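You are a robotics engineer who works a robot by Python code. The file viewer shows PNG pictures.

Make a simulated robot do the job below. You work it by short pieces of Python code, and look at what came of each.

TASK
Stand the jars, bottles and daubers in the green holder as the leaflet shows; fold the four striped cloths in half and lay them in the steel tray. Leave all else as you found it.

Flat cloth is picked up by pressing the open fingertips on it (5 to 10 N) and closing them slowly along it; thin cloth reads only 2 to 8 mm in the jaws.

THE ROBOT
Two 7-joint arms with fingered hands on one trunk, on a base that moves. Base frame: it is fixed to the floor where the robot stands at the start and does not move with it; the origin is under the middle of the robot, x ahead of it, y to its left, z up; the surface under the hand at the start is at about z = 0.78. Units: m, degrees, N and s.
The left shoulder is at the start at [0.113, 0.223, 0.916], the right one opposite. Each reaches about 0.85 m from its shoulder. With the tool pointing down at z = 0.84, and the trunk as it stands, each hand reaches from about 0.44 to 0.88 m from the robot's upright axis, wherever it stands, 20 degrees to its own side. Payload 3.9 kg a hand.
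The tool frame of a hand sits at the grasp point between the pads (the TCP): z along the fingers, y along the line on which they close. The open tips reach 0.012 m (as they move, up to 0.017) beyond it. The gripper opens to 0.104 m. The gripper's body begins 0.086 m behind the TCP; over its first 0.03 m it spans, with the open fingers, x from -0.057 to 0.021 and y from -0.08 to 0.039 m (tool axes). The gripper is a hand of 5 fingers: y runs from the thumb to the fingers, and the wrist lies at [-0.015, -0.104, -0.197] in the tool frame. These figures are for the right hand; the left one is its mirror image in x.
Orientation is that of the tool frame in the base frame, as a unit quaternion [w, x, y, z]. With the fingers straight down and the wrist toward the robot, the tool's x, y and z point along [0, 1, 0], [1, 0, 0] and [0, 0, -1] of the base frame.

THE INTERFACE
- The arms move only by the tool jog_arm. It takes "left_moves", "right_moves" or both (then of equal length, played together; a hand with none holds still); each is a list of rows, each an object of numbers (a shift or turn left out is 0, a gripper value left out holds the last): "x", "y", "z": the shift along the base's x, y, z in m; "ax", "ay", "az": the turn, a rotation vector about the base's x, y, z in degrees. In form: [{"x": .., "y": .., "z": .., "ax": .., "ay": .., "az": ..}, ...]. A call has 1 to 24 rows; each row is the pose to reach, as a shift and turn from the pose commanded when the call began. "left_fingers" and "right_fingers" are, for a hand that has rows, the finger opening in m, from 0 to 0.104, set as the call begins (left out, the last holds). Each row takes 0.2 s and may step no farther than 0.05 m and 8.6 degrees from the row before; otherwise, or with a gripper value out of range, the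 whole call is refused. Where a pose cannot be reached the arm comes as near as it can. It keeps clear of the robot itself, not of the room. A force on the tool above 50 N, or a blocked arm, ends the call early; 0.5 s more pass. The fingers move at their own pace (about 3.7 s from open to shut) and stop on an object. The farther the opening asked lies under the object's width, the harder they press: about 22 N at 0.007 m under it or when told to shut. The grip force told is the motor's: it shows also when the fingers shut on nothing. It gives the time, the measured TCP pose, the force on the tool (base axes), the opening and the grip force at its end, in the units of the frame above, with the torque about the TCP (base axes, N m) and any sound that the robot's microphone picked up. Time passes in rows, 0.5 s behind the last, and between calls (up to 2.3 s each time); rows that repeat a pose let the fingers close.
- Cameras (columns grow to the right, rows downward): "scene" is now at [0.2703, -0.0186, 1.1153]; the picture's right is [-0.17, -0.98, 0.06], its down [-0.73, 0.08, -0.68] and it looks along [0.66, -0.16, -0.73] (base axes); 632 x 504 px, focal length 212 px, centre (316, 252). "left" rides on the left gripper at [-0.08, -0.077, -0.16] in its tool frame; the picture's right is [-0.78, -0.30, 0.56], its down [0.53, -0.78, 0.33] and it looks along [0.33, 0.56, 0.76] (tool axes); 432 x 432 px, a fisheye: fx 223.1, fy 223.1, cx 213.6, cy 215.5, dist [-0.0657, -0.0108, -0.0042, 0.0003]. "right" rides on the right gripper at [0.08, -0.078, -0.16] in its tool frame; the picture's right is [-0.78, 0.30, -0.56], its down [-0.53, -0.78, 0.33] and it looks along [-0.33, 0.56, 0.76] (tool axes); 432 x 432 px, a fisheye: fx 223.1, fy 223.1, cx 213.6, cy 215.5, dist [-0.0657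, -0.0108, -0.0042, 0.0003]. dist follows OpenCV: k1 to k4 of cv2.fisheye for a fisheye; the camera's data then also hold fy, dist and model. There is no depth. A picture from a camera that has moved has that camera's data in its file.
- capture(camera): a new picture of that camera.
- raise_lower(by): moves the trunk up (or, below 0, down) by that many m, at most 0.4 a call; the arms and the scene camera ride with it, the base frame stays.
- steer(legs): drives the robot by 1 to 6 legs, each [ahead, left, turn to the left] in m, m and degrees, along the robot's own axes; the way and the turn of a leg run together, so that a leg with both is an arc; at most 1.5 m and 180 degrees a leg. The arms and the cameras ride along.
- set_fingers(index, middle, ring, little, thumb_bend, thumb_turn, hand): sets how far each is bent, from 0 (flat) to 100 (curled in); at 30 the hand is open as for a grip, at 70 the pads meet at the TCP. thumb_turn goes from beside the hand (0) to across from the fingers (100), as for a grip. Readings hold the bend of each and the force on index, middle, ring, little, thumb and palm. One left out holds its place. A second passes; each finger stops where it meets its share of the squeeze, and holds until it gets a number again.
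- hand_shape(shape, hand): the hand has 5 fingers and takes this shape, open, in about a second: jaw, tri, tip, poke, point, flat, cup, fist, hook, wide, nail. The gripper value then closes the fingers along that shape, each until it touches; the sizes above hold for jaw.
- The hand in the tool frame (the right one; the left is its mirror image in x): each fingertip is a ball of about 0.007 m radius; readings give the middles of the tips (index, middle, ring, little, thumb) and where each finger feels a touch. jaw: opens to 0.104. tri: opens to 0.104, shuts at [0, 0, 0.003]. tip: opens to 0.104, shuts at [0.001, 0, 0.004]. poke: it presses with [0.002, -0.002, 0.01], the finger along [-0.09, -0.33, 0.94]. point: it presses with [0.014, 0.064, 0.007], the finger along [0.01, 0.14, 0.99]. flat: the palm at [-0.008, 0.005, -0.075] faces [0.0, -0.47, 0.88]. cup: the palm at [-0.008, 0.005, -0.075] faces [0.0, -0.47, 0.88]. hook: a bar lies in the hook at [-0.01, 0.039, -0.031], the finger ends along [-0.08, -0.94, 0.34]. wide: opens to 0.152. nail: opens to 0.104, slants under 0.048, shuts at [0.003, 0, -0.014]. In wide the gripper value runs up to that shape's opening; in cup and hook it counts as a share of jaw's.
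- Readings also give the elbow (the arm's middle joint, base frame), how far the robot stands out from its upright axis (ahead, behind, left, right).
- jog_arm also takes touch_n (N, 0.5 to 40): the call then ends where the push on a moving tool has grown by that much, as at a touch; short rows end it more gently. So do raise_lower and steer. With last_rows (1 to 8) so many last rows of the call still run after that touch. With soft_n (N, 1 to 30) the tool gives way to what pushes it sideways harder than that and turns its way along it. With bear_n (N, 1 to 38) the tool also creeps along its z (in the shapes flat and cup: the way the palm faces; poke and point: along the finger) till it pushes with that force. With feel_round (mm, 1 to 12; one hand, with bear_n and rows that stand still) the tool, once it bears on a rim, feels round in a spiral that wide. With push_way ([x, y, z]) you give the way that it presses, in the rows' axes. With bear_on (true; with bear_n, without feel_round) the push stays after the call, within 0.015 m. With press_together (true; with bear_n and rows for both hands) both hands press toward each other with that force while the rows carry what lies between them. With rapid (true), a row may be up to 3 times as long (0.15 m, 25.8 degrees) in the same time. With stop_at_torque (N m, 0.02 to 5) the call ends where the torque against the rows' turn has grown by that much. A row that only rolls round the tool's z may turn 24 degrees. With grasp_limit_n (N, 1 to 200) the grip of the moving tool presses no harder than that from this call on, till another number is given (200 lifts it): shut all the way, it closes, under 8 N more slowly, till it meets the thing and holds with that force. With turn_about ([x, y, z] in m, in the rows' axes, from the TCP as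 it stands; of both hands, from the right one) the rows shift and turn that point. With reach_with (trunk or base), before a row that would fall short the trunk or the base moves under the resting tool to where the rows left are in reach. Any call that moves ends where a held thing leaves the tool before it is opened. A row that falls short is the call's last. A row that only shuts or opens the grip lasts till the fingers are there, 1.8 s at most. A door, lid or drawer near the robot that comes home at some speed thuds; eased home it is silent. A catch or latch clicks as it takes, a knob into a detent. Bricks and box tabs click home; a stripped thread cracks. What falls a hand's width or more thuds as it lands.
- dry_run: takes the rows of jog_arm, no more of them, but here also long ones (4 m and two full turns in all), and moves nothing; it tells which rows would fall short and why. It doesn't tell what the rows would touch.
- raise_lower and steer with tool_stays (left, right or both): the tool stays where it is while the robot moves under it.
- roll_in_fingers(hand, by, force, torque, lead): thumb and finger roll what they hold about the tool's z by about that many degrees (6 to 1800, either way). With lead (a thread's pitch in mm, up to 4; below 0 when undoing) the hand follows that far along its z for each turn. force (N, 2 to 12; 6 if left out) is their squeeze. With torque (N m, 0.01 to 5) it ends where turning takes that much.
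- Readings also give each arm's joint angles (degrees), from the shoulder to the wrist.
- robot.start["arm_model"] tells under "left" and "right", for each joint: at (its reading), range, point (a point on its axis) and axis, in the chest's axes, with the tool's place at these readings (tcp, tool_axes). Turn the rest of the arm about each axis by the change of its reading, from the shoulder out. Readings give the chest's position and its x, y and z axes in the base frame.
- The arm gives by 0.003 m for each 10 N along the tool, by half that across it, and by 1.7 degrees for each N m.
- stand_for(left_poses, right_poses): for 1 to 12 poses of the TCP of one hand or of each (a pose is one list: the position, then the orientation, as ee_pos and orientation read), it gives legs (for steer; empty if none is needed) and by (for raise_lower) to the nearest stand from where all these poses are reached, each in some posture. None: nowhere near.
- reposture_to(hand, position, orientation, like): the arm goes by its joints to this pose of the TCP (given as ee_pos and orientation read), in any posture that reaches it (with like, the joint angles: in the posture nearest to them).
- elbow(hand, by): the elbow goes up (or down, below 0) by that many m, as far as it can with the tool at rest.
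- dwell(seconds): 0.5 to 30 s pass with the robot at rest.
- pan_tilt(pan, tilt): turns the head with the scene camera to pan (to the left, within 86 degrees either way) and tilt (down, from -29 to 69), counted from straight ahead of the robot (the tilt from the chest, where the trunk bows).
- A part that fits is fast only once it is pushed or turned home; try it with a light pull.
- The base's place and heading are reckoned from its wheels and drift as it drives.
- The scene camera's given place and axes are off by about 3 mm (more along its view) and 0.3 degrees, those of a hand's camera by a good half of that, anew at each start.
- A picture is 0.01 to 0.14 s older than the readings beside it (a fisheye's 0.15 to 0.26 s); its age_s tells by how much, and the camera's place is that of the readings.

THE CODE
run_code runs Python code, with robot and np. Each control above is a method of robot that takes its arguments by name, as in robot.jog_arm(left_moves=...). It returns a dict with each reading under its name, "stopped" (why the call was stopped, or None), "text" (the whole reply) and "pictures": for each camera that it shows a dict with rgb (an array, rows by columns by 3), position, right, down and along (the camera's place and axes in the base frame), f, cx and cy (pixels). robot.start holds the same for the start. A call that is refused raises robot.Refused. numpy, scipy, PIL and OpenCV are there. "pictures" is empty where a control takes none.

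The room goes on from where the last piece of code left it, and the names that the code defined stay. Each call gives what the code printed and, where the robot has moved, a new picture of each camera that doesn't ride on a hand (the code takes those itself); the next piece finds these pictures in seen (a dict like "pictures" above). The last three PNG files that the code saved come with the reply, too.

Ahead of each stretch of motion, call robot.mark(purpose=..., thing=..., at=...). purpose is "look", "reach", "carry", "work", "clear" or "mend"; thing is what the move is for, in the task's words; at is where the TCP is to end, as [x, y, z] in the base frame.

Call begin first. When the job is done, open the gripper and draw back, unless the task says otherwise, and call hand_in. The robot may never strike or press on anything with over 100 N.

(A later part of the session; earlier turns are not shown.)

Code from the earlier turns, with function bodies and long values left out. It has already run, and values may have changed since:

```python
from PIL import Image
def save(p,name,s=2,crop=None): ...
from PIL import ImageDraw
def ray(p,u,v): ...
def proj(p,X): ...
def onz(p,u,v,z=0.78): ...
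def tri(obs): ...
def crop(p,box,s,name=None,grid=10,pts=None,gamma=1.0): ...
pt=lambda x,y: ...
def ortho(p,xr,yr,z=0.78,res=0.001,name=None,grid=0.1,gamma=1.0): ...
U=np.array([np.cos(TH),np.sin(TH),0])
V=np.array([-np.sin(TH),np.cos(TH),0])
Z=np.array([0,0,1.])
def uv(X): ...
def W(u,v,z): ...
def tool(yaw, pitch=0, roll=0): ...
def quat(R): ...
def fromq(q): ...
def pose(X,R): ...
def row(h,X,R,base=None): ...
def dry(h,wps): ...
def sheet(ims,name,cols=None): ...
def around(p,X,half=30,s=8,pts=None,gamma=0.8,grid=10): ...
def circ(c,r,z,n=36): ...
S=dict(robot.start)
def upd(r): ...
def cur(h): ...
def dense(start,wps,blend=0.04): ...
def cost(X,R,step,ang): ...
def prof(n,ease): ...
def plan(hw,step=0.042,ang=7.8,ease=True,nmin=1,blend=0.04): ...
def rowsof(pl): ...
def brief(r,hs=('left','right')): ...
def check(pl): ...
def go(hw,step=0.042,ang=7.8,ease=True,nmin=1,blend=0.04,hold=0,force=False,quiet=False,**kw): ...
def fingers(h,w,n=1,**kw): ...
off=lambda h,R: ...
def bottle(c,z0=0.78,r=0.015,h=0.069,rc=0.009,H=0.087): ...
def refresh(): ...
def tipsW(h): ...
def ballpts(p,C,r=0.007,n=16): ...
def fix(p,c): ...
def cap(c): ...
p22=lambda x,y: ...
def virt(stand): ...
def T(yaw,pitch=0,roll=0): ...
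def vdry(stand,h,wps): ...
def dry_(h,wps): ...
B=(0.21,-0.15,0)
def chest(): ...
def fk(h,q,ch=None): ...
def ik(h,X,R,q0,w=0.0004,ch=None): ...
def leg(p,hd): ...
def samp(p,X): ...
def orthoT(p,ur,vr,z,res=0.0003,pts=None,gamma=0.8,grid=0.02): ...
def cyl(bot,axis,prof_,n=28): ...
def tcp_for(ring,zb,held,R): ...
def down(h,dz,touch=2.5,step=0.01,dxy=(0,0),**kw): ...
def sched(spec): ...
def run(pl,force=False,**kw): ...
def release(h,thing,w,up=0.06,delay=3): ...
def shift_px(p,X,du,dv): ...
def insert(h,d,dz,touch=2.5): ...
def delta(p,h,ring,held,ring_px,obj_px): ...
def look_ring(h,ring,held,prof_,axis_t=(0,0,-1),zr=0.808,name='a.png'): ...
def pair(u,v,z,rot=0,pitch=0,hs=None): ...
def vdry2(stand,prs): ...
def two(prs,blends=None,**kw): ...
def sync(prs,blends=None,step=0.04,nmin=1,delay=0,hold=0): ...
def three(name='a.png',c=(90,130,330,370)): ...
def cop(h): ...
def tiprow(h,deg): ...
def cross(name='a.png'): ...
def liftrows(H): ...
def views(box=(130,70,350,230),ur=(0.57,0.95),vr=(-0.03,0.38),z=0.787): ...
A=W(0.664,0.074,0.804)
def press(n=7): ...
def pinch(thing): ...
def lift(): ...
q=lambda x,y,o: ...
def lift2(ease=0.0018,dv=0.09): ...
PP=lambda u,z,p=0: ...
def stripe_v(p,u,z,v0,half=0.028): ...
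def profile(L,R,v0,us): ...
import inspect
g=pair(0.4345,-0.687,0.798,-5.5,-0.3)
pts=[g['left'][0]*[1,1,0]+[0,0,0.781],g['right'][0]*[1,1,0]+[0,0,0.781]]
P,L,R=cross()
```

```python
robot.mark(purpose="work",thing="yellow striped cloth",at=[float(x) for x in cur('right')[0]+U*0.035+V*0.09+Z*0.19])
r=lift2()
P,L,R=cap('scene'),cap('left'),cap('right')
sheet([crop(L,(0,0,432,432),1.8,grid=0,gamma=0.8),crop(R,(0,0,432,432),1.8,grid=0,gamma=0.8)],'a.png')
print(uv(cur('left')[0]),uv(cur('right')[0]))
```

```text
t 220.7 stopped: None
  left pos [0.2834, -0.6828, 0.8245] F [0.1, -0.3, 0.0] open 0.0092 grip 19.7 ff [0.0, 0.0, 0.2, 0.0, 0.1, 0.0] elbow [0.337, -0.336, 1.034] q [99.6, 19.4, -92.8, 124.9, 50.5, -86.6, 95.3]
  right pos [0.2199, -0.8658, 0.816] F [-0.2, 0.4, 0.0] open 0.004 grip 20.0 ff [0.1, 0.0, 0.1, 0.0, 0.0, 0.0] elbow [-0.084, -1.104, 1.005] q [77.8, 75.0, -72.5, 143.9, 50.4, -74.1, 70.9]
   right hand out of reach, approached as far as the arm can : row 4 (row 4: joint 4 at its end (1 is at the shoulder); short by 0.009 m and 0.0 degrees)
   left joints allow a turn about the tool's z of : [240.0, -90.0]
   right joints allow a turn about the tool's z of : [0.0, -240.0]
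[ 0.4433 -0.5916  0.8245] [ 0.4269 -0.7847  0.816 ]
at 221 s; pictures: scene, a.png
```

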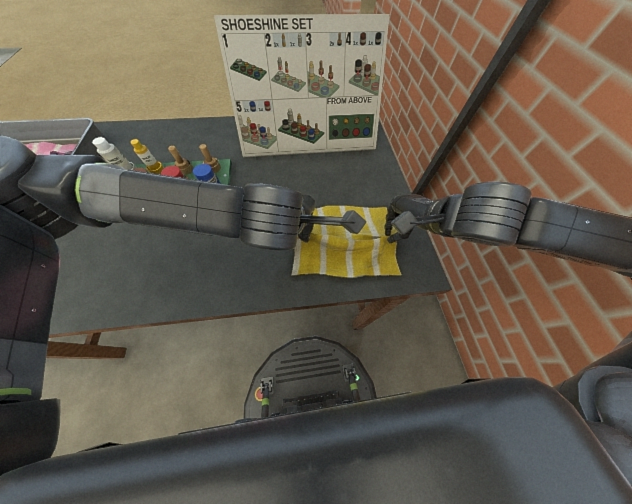

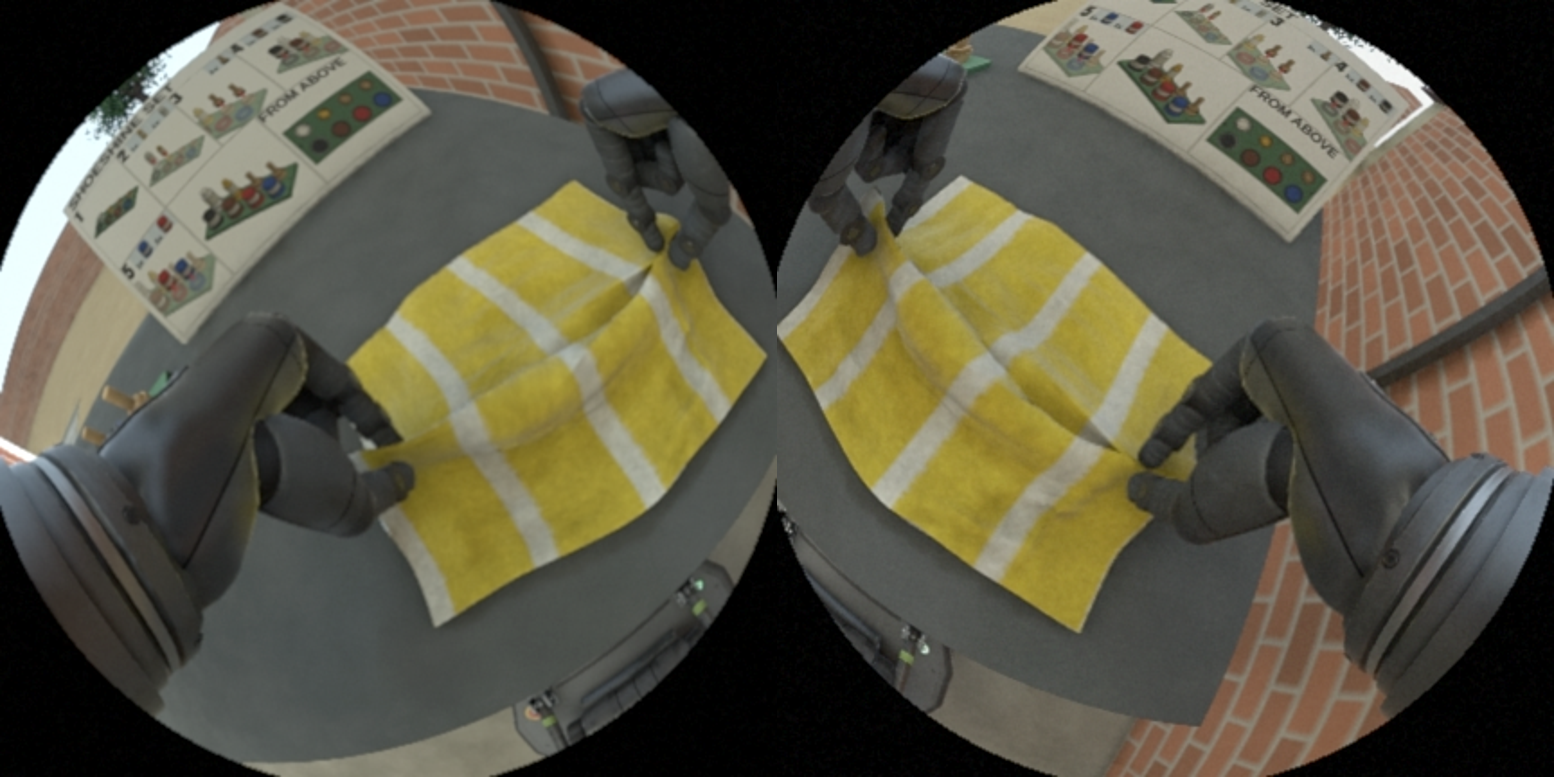

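```python
l,rr=uv(cur('left')[0]),uv(cur('right')[0]);hs=np.linalg.norm((l-rr)[:2])/2;print(hs,np.degrees(np.arctan2(-(l-rr)[0],(l-rr)[1])))
hs=0.0958
prs=[pair(0.447,-0.686,0.852,-4.5,0,hs=0.0968),pair(0.460,-0.68,0.895,-3.5,0,hs=0.0965),pair(0.474,-0.655,0.95,-1.5,0,hs=hs),pair(0.48,-0.60,0.982,0,0,hs=hs)]
pl=sync(prs,[0.015,0.02,0.03,0],step=0.028)
print(len(pl['left']),check(pl))
for a,b in zip(pl['left'],pl['right']): print(uv(a[0]),uv(b[0]),np.linalg.norm(a[0]-b[0]).round(4))
```

```text
0.09685201340189065 -4.836494735267229
9 (True, 'every row is in reach')
[ 0.4491 -0.5905  0.8387] [ 0.4322 -0.7837  0.8313] 0.1941
[ 0.4573 -0.5881  0.8625] [ 0.441  -0.7817  0.8567] 0.1944
[ 0.4637 -0.5843  0.8869] [ 0.4497 -0.778   0.8821] 0.1943
[ 0.4689 -0.5767  0.9107] [ 0.4578 -0.7707  0.9068] 0.1944
[ 0.4732 -0.5659  0.9333] [ 0.4653 -0.7596  0.9303] 0.1939
[ 0.4765 -0.55    0.9528] [ 0.4716 -0.7436  0.9511] 0.1936
[ 0.4784 -0.5292  0.9674] [ 0.4759 -0.7222  0.9666] 0.193
[ 0.4795 -0.5127  0.977 ] [ 0.4786 -0.7049  0.9767] 0.1921
[ 0.48   -0.5042  0.982 ] [ 0.48   -0.6958  0.982 ] 0.1916
at 221 s; pictures: scene
```

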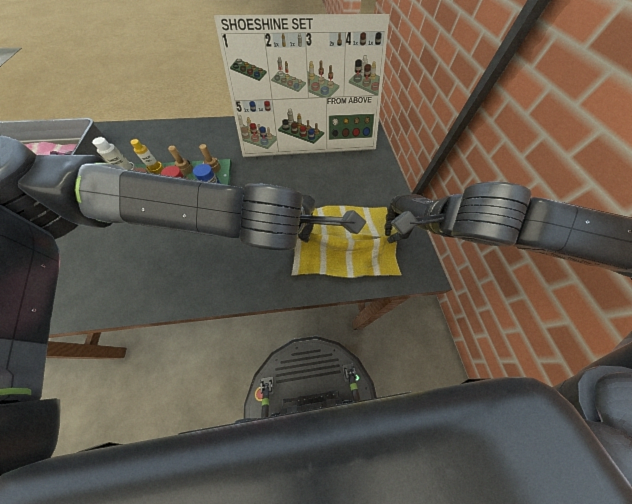

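```python
robot.mark(purpose="work",thing="yellow striped cloth",at=[float(x) for x in prs[-1]['right'][0]])
r=run(pl)
P,L,R=cap('scene'),cap('left'),cap('right')
sheet([crop(L,(0,0,432,432),1.8,grid=0,gamma=0.8),crop(R,(0,0,432,432),1.8,grid=0,gamma=0.8)],'a.png')
print(uv(cur('left')[0]),uv(cur('right')[0]))
```

```text
t 223.3 stopped: None
  left pos [0.3411, -0.6072, 0.9819] F [0.1, -0.2, -0.1] open 0.007 grip 19.5 ff [0.0, 0.0, 0.1, 0.0, 0.1, 0.0] elbow [0.315, -0.25, 1.11] q [114.2, 34.2, -76.3, 121.8, 75.0, -91.9, 80.0]
  right pos [0.2931, -0.7921, 0.982] F [-0.2, 0.2, -0.1] open 0.0 grip 20.3 ff [0.0, 0.0, 0.0, 0.0, 0.0, 0.0] elbow [0.065, -1.06, 1.06] q [103.3, 48.2, -62.7, 126.6, 75.4, -95.9, 67.5]
   left joints allow a turn about the tool's z of : [220.0, -140.0]
   right joints allow a turn about the tool's z of : [140.0, -220.0]
[ 0.4805 -0.5041  0.9819] [ 0.4797 -0.6952  0.982 ]
at 224 s; pictures: scene, a.png
```

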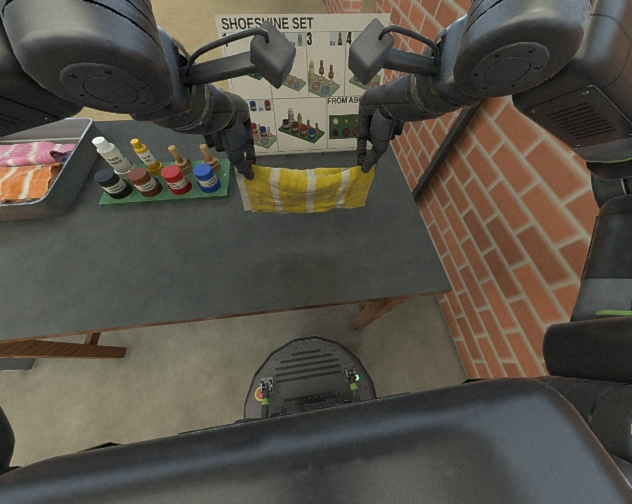

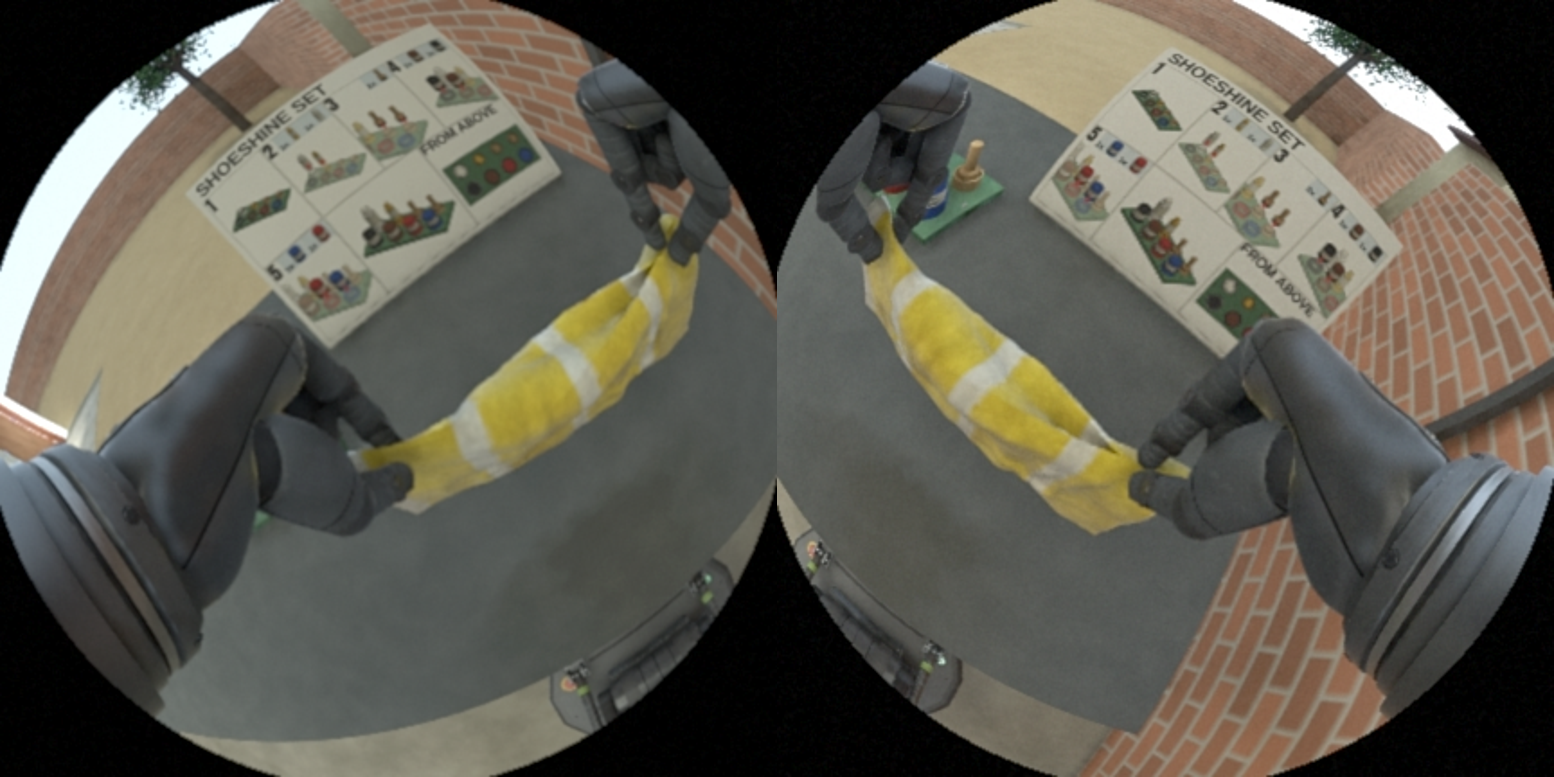

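```python
st=W(0.045,0.10,0)
x0,y0,_=S['robot x, y, heading']
robot.mark(purpose="carry",thing="yellow striped cloth",at=[float(x) for x in cur('right')[0]+st-np.array([x0,y0,0])])
r=upd(robot.steer(legs=[leg(st,-14.3)]));brief(r)
print(S['robot x, y, heading'],uv(cur('left')[0]),uv(cur('right')[0]))
P,L,R=cap('scene'),cap('left'),cap('right')
sheet([crop(L,(0,0,432,432),1.8,grid=0,gamma=0.8),crop(R,(0,0,432,432),1.8,grid=0,gamma=0.8)],'a.png')
sheet([orthoT(p,(0.55,0.97),(-0.06,0.40),0.80,0.0008,grid=0.05,gamma=0.85) for p in(L,R,P)],'b.png')
sheet([orthoT(p,(0.55,0.97),(-0.06,0.40),0.84,0.0008,grid=0.05,gamma=0.85) for p in(L,R,P)],'c.png')
```

```text
t 227.6 stopped: None
  left pos [0.5176, 0.0188, 0.9818] F [0.1, -0.1, -0.2] open 0.007 grip 20.1 ff [0.0, 0.0, 0.0, 0.0, 0.0, 0.0] elbow [0.494, 0.377, 1.111] q [114.2, 34.1, -76.3, 121.9, 75.0, -91.9, 80.1]
  right pos [0.4689, -0.1658, 0.9816] F [-0.2, 0.3, 0.2] open 0.0 grip 19.9 ff [0.0, 0.0, 0.0, 0.0, 0.0, 0.0] elbow [0.239, -0.432, 1.059] q [103.3, 48.3, -62.7, 126.7, 75.4, -95.8, 67.4]
[0.0706, 0.0839, -14.6] [0.4969 0.1461 0.9818] [ 0.4953 -0.0448  0.9816]
at 228 s; pictures: scene, a.png, b.png, c.png
```

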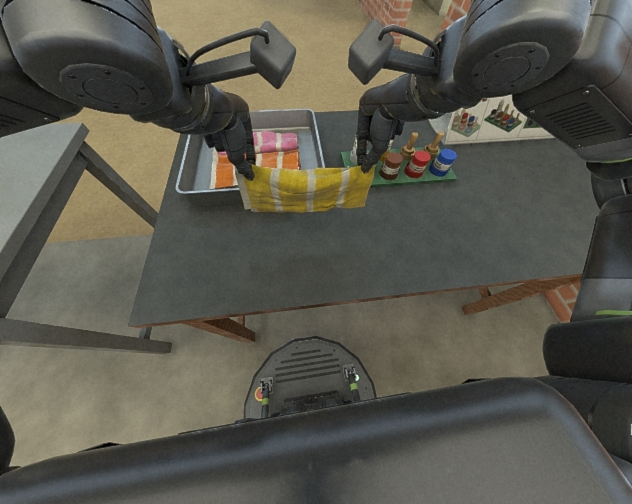

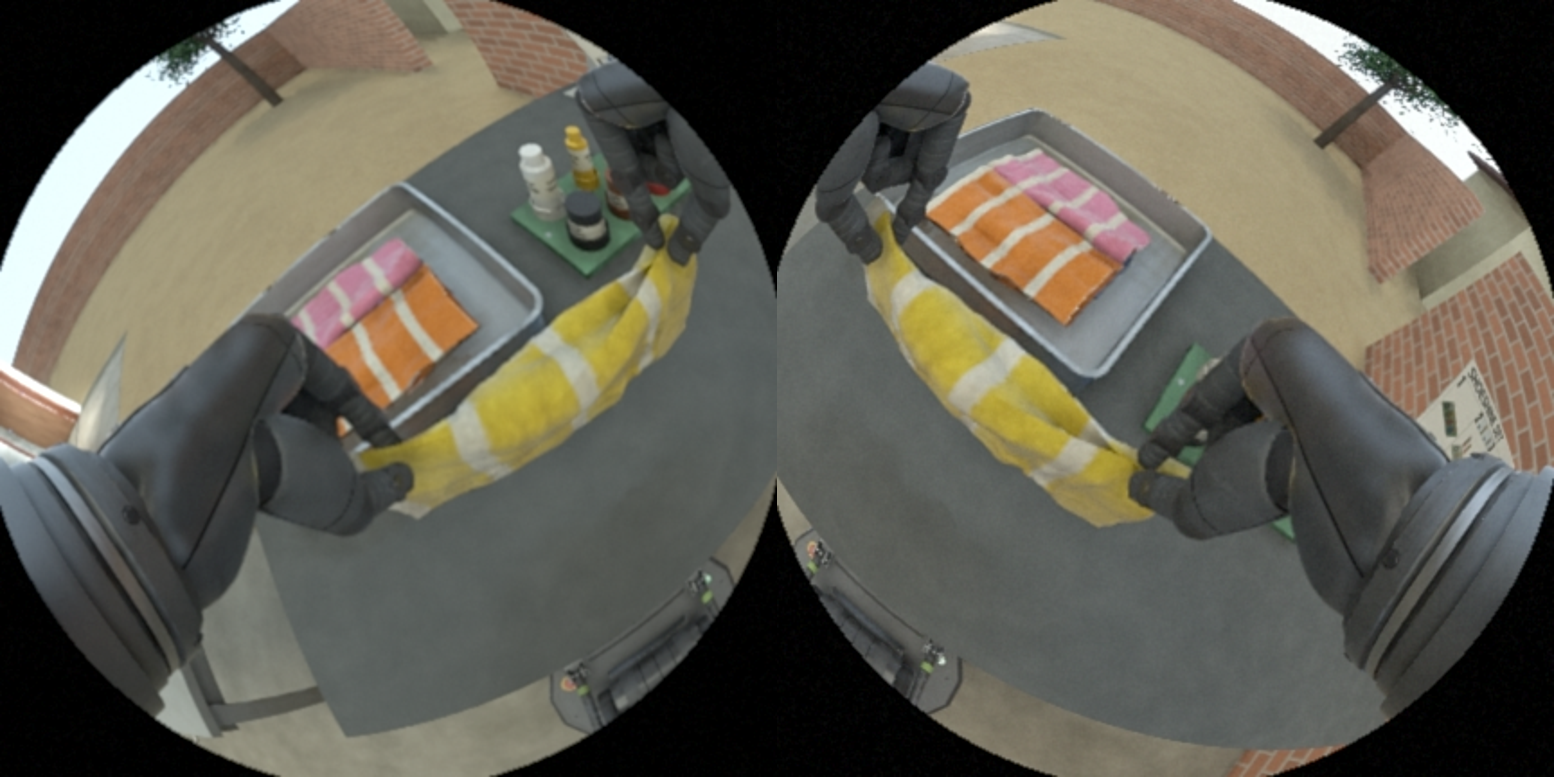

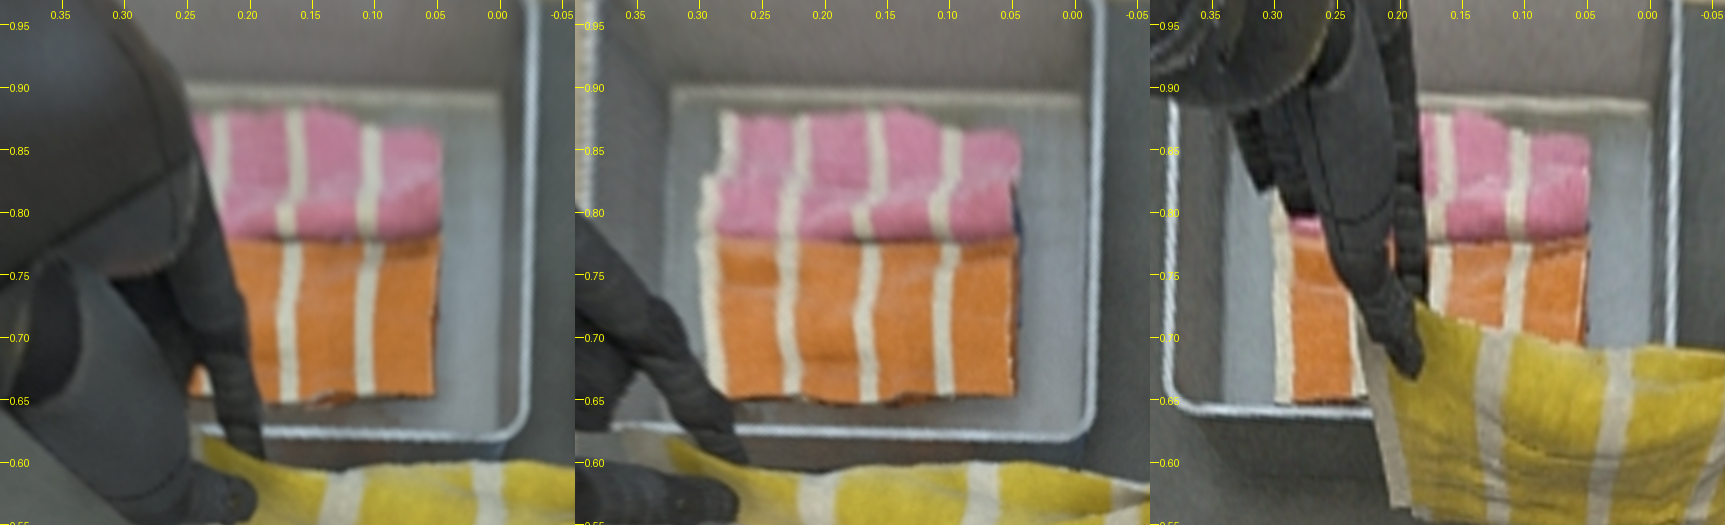

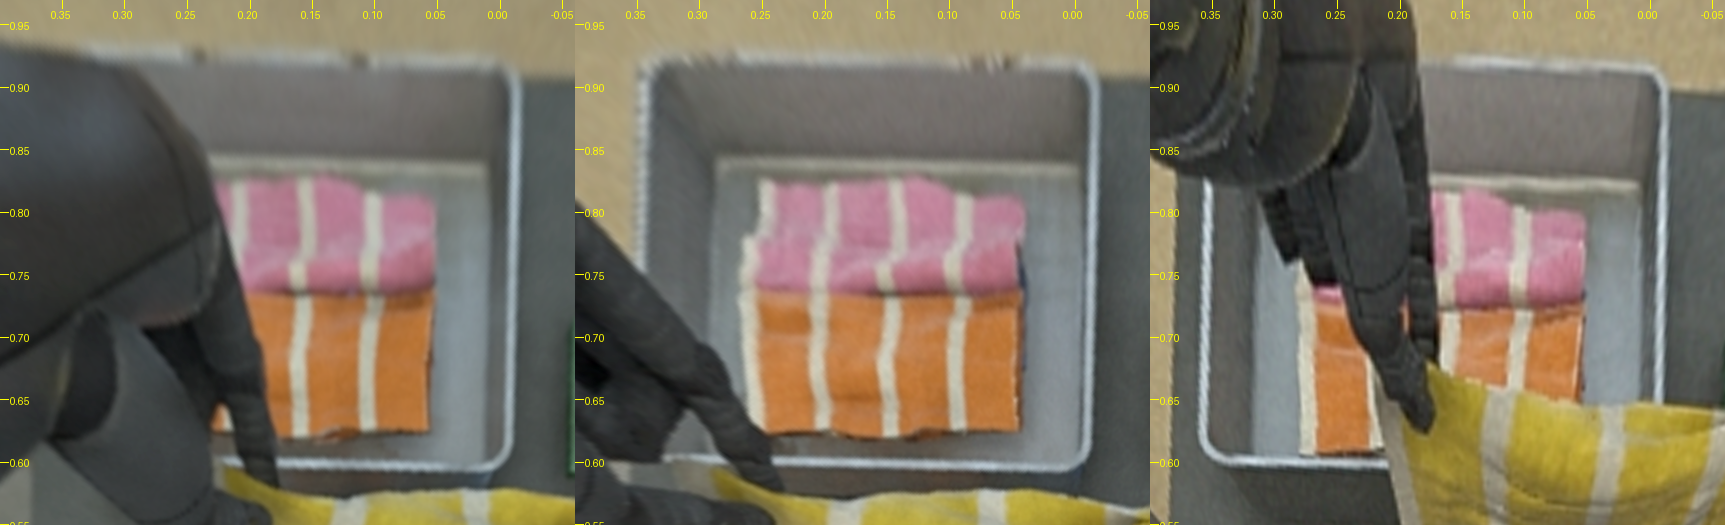

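```python
hs=0.0956;VT=0.173
# hem height from the scene camera: project candidate heights in the hanging plane
c=(uv(cur('left')[0])+uv(cur('right')[0]))/2;print(c)
im=crop(P,(220,140,400,230),7,grid=0,gamma=0.8);d=ImageDraw.Draw(im)
for z in (0.84,0.85,0.86,0.87,0.88):
    for v in(-0.14,0.14):
        q=proj(P,W(c[0]-0.005,c[1]+v,z)[None])[0];x,y=(q[0]+.5-220)*7,(q[1]+.5-140)*7;d.ellipse([x-2,y-2,x+2,y+2],fill=(255,0,255));d.text((x+5,y-5),str(z),fill=(255,0,255))
im.save('a.png')
A=[pair(0.635,VT,0.978,hs=hs),pair(0.632,VT,0.925,hs=hs)]
B=[pair(0.613,VT,0.897,hs=hs),pair(0.655,VT,0.875,hs=hs),pair(0.70,VT,0.845,hs=hs),pair(0.73,VT,0.828,hs=hs)]
print(vdry2(None,A+B))
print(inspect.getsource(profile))
```

```text
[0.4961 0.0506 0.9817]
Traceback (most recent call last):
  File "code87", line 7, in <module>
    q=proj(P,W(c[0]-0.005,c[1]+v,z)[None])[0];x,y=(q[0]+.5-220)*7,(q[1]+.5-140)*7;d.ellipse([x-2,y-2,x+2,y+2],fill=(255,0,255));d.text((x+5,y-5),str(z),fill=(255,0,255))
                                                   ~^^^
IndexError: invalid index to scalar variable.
at 228 s; pictures: none, as the robot has not moved
```

```python
im=crop(P,(220,140,400,230),7,grid=0,gamma=0.8);d=ImageDraw.Draw(im)
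for z in (0.84,0.85,0.86,0.87,0.88):
    for v in(-0.14,0.0,0.14):
        q=np.ravel(proj(P,W(c[0]-0.005,c[1]+v,z)));x,y=(q[0]+.5-220)*7,(q[1]+.5-140)*7;d.ellipse([x-2,y-2,x+2,y+2],fill=(255,0,255));d.text((x+5,y-5),str(z),fill=(255,0,255))
im.save('a.png')
A=[pair(0.635,VT,0.978,hs=hs),pair(0.632,VT,0.925,hs=hs)]
B=[pair(0.613,VT,0.897,hs=hs),pair(0.655,VT,0.875,hs=hs),pair(0.70,VT,0.845,hs=hs),pair(0.73,VT,0.828,hs=hs)]
print(vdry2(None,A+B))
```

```text
every row is in reach
at 229 s; pictures: scene, a.png
```

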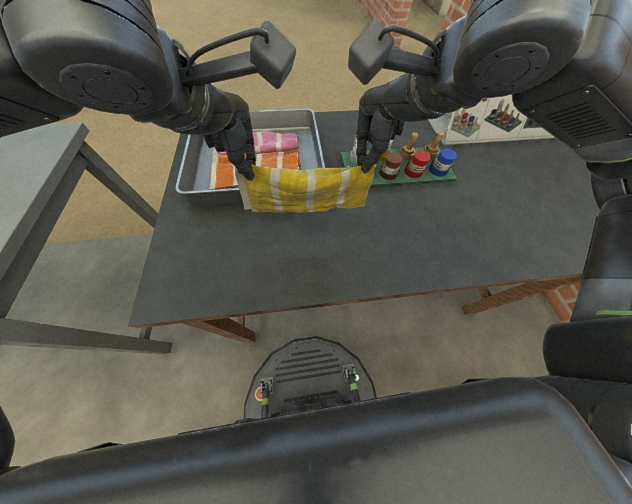

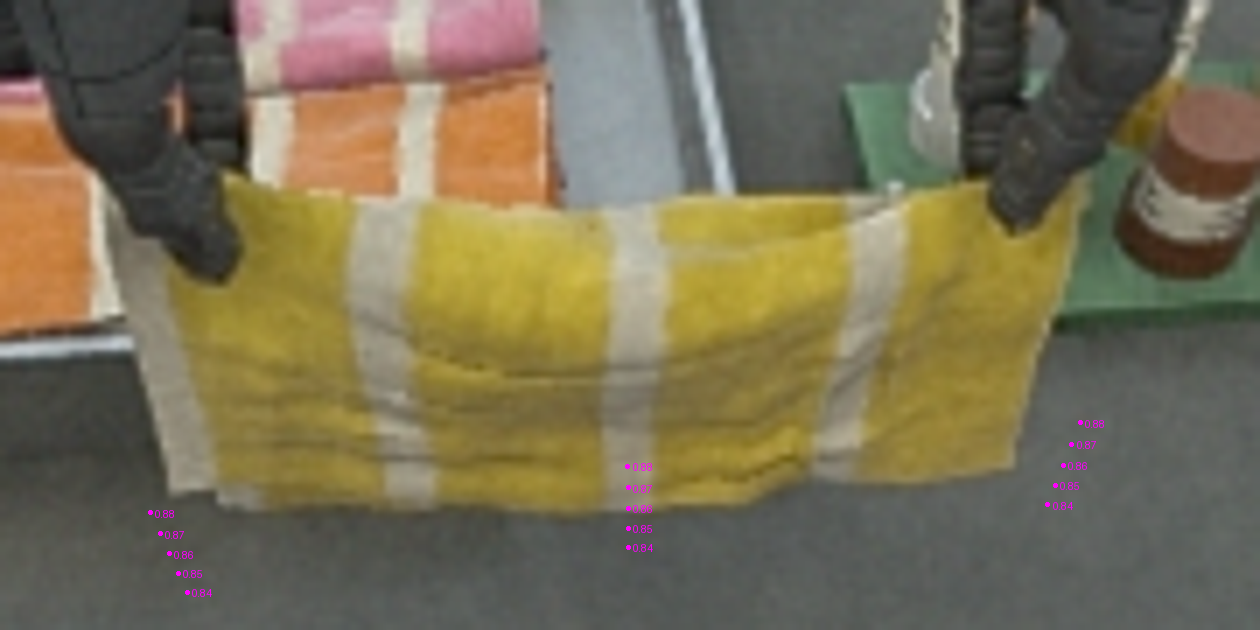

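```python
robot.mark(purpose="carry",thing="yellow striped cloth",at=[float(x) for x in B[-1]['right'][0]])
A=[pair(0.635,VT,0.984,hs=hs),pair(0.632,VT,0.925,hs=hs)]
r=run(sync(A,[0.025,0],step=0.03))
P,L,R=cap('scene'),cap('left'),cap('right')
sheet([crop(L,(110,40,432,380),2.4,grid=0,gamma=0.8),crop(R,(0,40,322,380),2.4,grid=0,gamma=0.8)],'a.png')
crop(P,(150,80,360,230),6,grid=0,gamma=0.8).save('b.png')
```

```text
t 231.8 stopped: None
  left pos [0.6789, 0.1046, 0.9253] F [-0.2, -0.2, -0.2] open 0.007 grip 19.7 ff [0.0, 0.1, 0.0, 0.0, 0.0, 0.1] elbow [0.474, 0.444, 1.053] q [102.8, 47.2, -78.1, 102.7, 69.1, -75.0, 50.3]
  right pos [0.6313, -0.0803, 0.9248] F [0.2, 0.5, 0.2] open 0.0 grip 19.6 ff [0.0, 0.1, 0.0, 0.1, 0.0, 0.0] elbow [0.347, -0.331, 1.04] q [99.6, 22.6, -73.9, 94.6, 59.2, -85.0, 62.2]
   left joints allow a turn about the tool's z of : [130.0, -140.0]
   right joints allow a turn about the tool's z of : [110.0, -130.0]
at 232 s; pictures: scene, a.png, b.png
```

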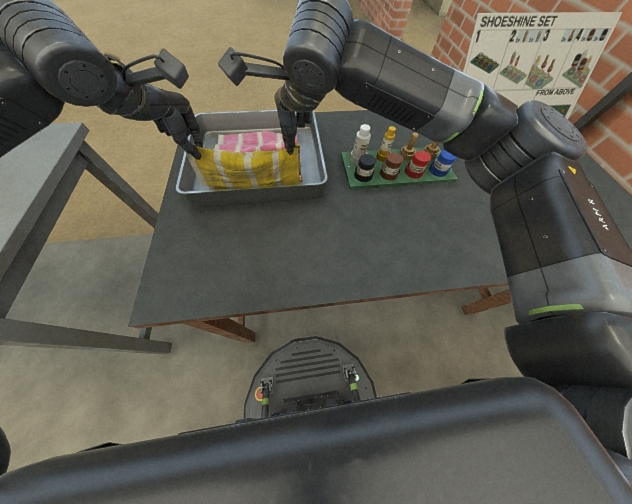

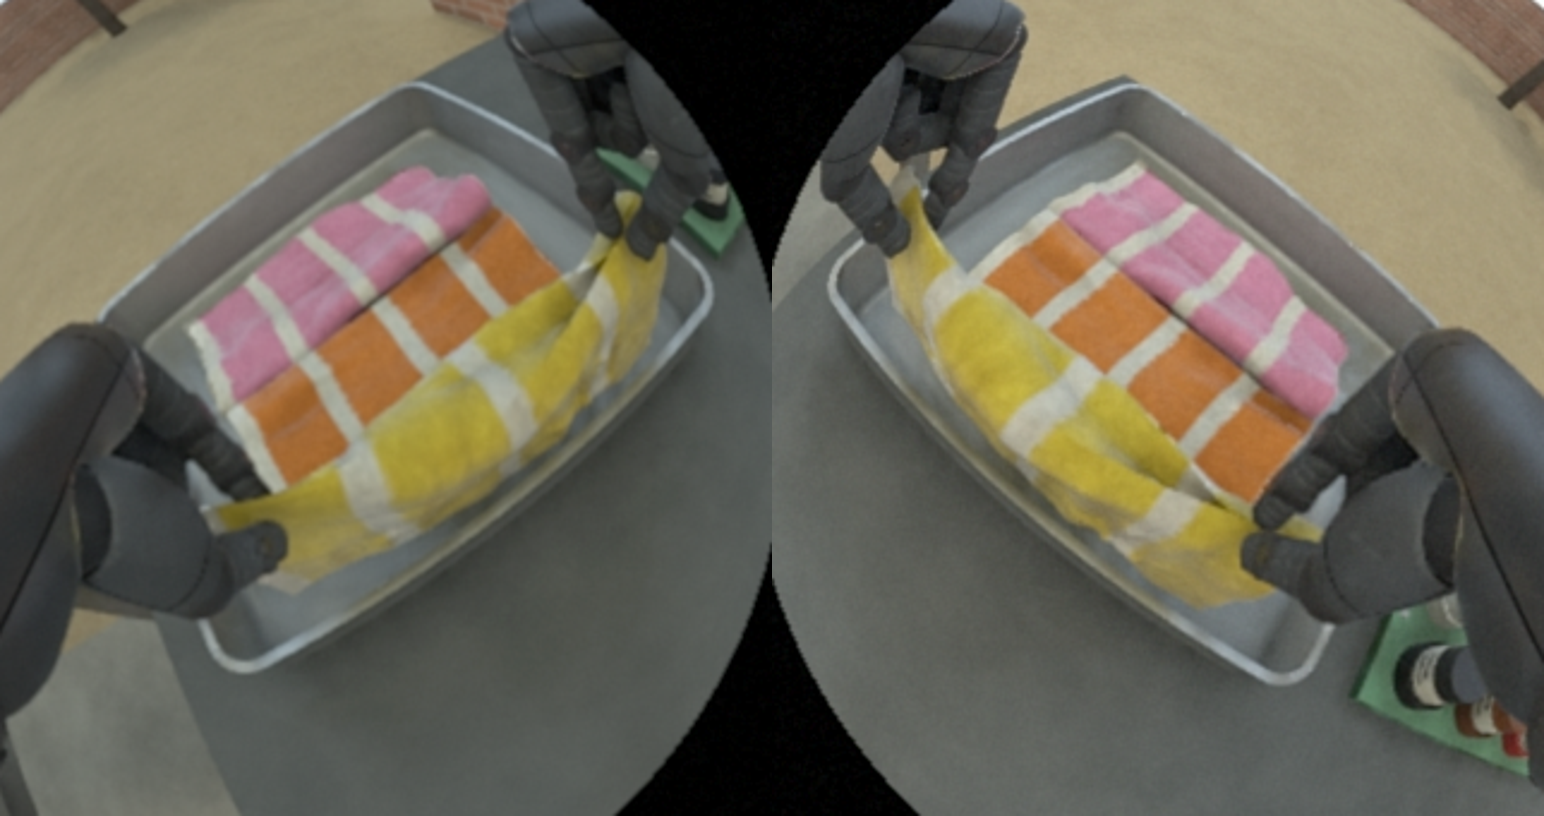

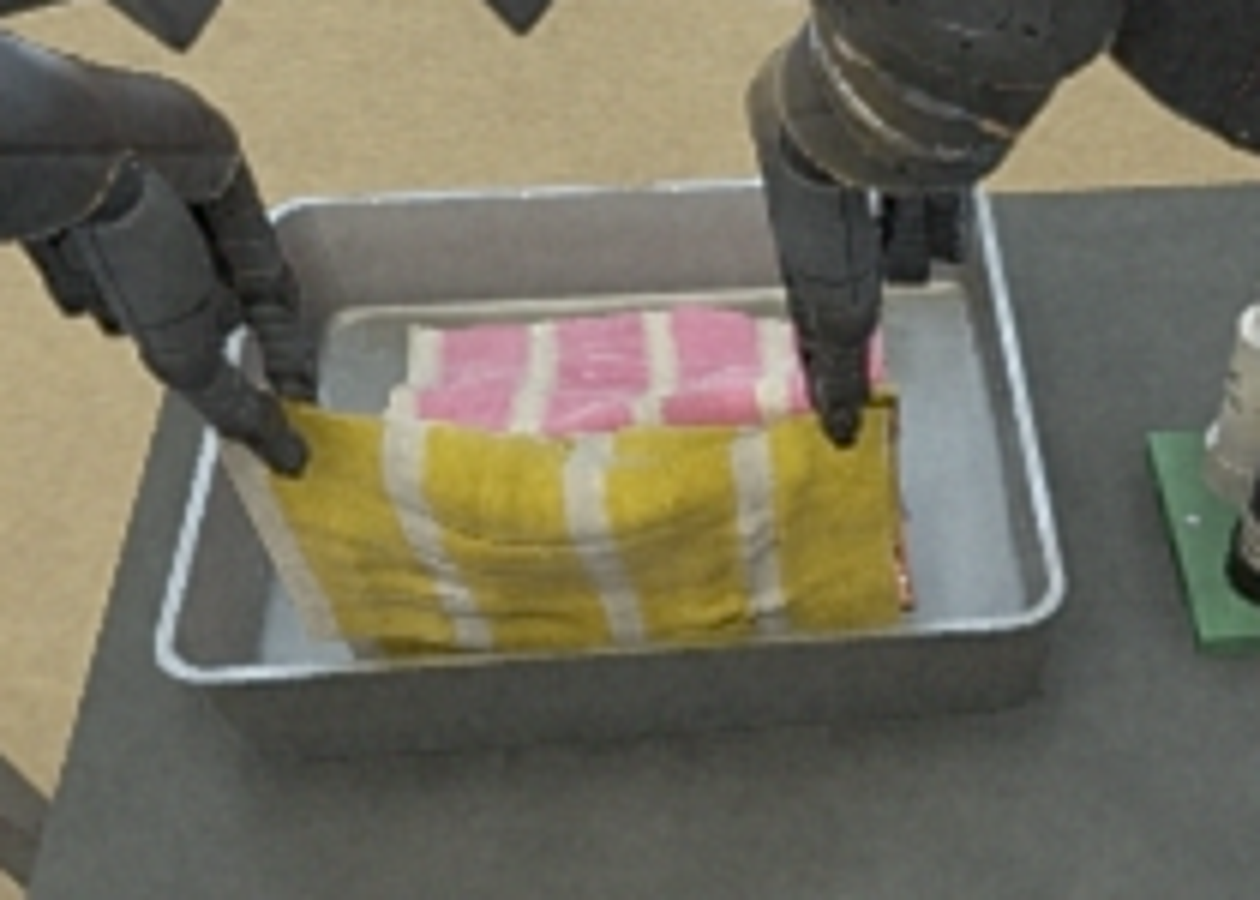

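```python
robot.mark(purpose="carry",thing="yellow striped cloth",at=[float(x) for x in B[-1]['right'][0]])
B=[pair(0.620,VT,0.898,hs=hs),pair(0.657,VT,0.875,hs=hs),pair(0.70,VT,0.846,hs=hs),pair(0.733,VT,0.826,hs=hs)]
r=run(sync(B,[0.008,0.02,0.02,0],step=0.017))
P,L,R=views(z=0.805)
crop(P,(150,80,360,230),6,grid=0,gamma=0.8).save('c.png')
```

```text
t 235.2 stopped: None
  left pos [0.7764, 0.0792, 0.8258] F [-0.2, 0.0, 0.0] open 0.007 grip 20.1 ff [0.1, 0.0, 0.0, 0.0, 0.1, 0.0] elbow [0.5, 0.382, 1.01] q [93.9, 35.5, -81.7, 76.7, 64.9, -60.7, 38.6]
  right pos [0.7295, -0.1062, 0.8264] F [-0.7, 0.3, 0.7] open 0.0 grip 19.6 ff [0.0, 0.1, 0.0, 0.0, 0.0, 0.0] elbow [0.368, -0.29, 0.995] q [91.9, 14.5, -77.5, 68.0, 54.2, -67.3, 48.3]
   left joints allow a turn about the tool's z of : [70.0, -100.0]
   right joints allow a turn about the tool's z of : [70.0, -70.0]
at 235 s; pictures: scene, a.png, b.png, c.png
```

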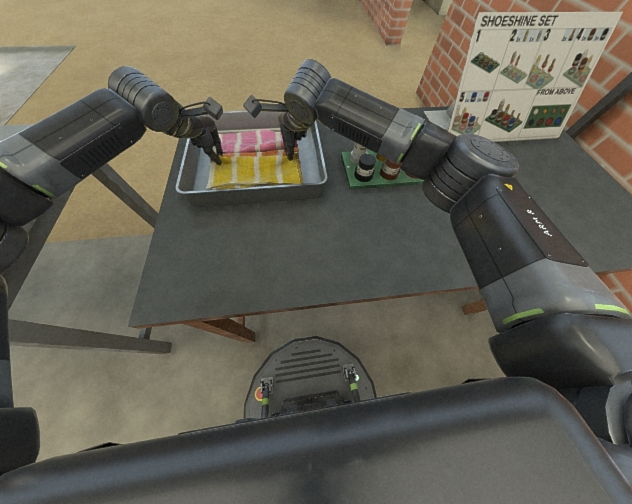

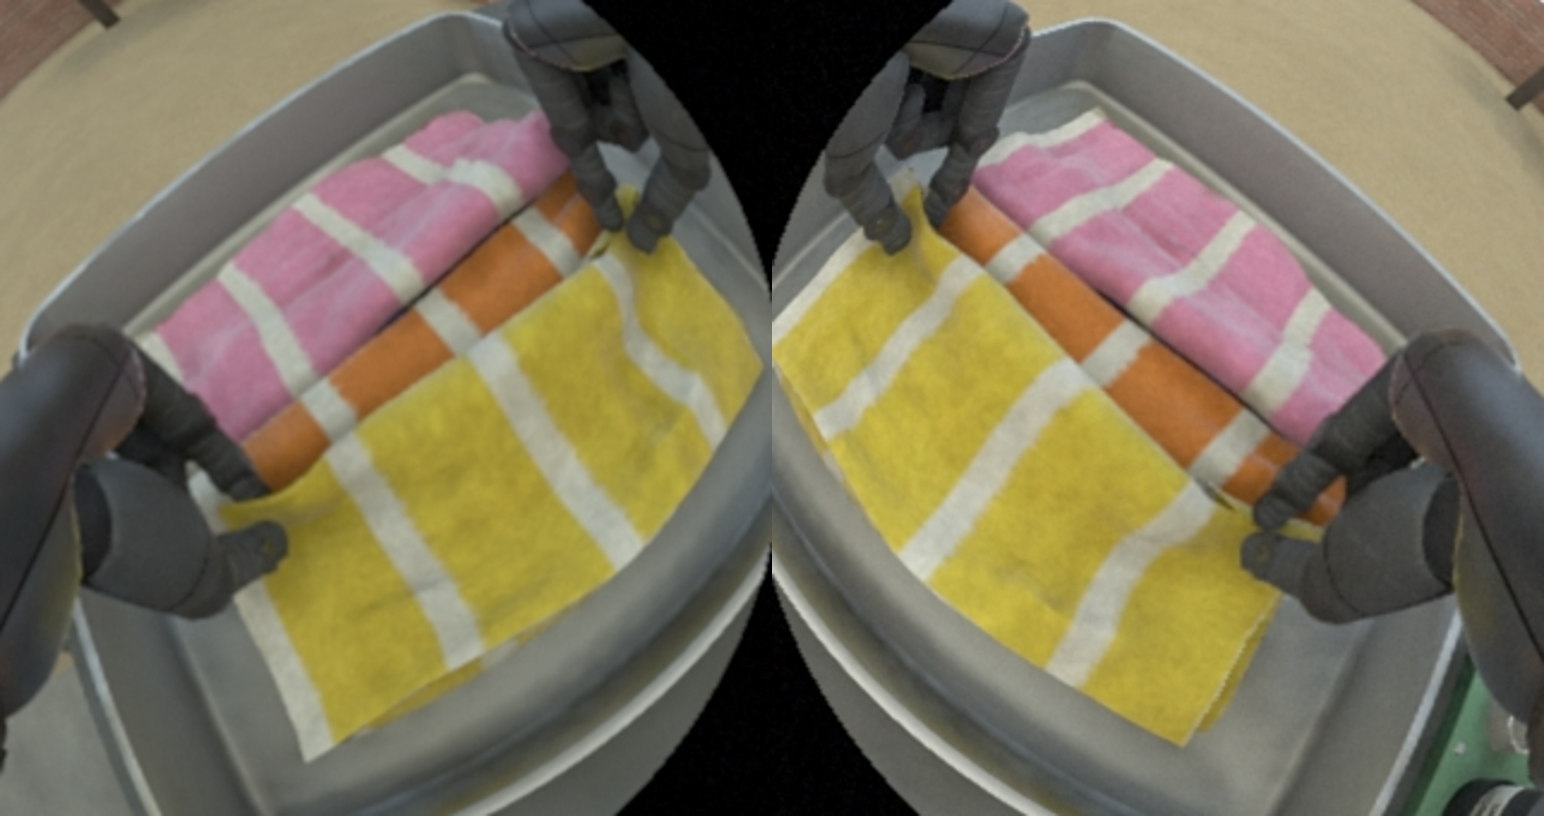

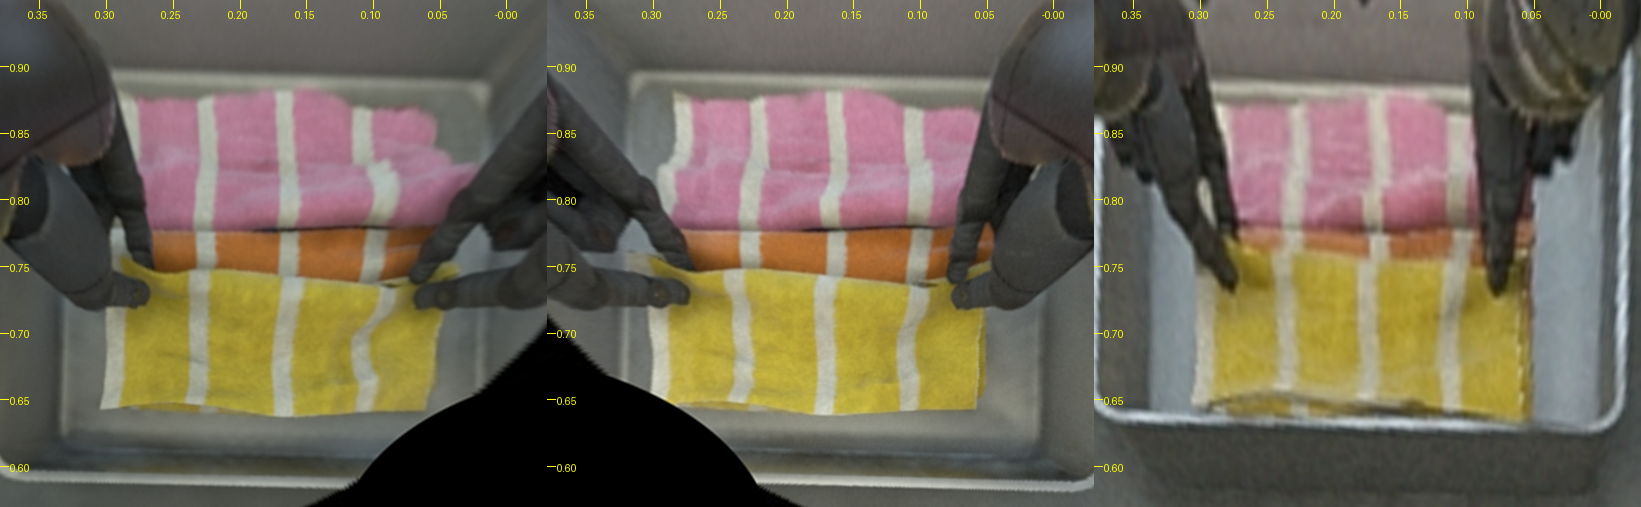

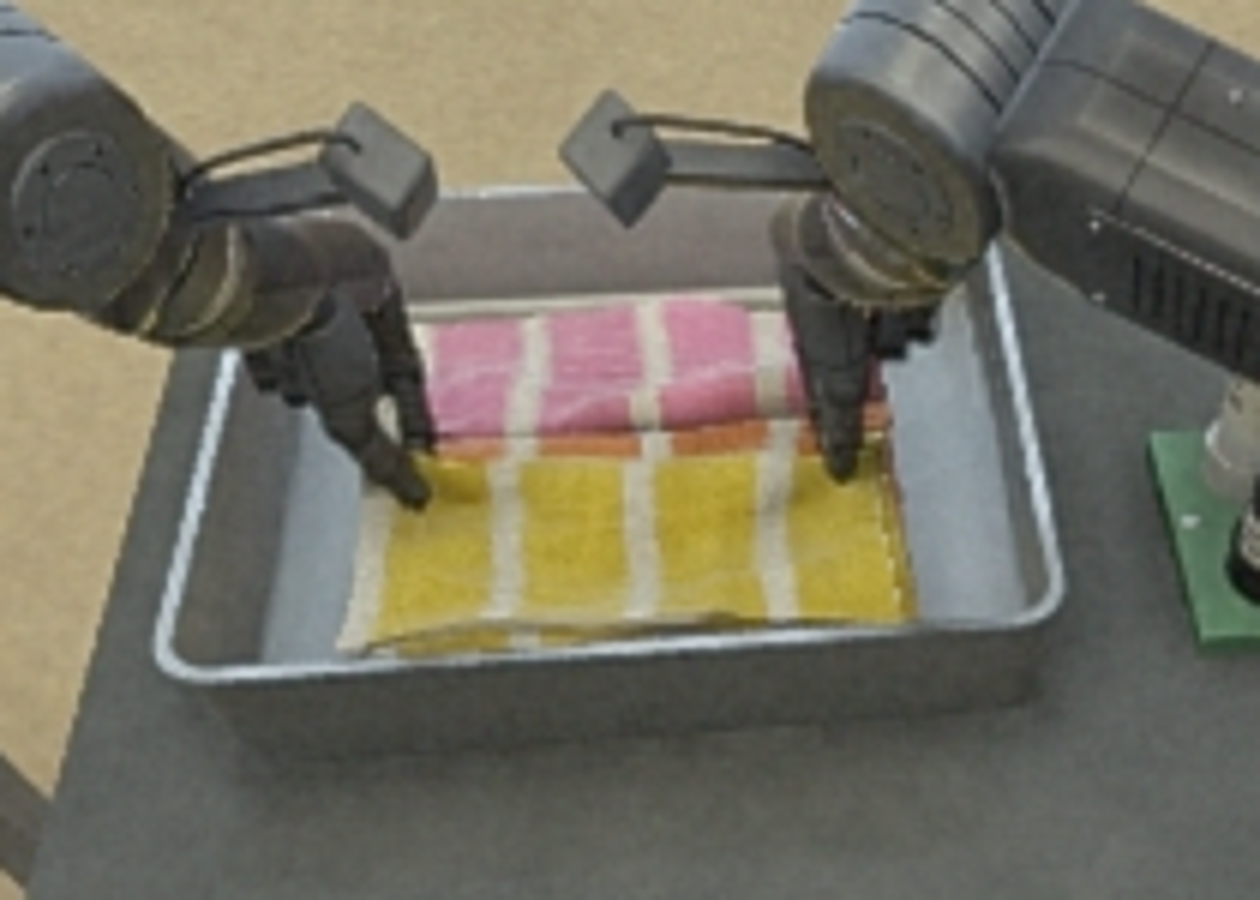

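```python
robot.mark(purpose="clear",thing="yellow striped cloth",at=[float(x) for x in cur('right')[0]])
r=upd(robot.jog_arm(left_moves=[{}],right_moves=[{}],left_fingers=0.04,right_fingers=0.04));brief(r)
P,L,R=views(z=0.81)
crop(P,(150,80,360,230),6,grid=0,gamma=0.8).save('c.png')
```

```text
t 236.3 stopped: None
  left pos [0.7765, 0.0795, 0.8256] F [0.0, 0.1, 0.1] open 0.041 grip 0.1 ff [0.1, 0.0, 0.1, 0.0, 0.0, 0.1] elbow [0.5, 0.382, 1.01] q [93.9, 35.5, -81.7, 76.7, 64.9, -60.7, 38.7]
  right pos [0.7296, -0.106, 0.826] F [-0.3, 0.2, 0.1] open 0.04 grip 0.1 ff [0.0, 0.0, 0.1, 0.0, 0.0, 0.1] elbow [0.368, -0.29, 0.995] q [91.9, 14.5, -77.5, 68.0, 54.2, -67.3, 48.3]
   left_mean force : [-0.03, -0.03, 0.05]
   right_mean force : [-0.53, 0.26, 0.36]
   left joints allow a turn about the tool's z of : [70.0, -100.0]
   right joints allow a turn about the tool's z of : [70.0, -70.0]
at 236 s; pictures: scene, a.png, b.png, c.png
```

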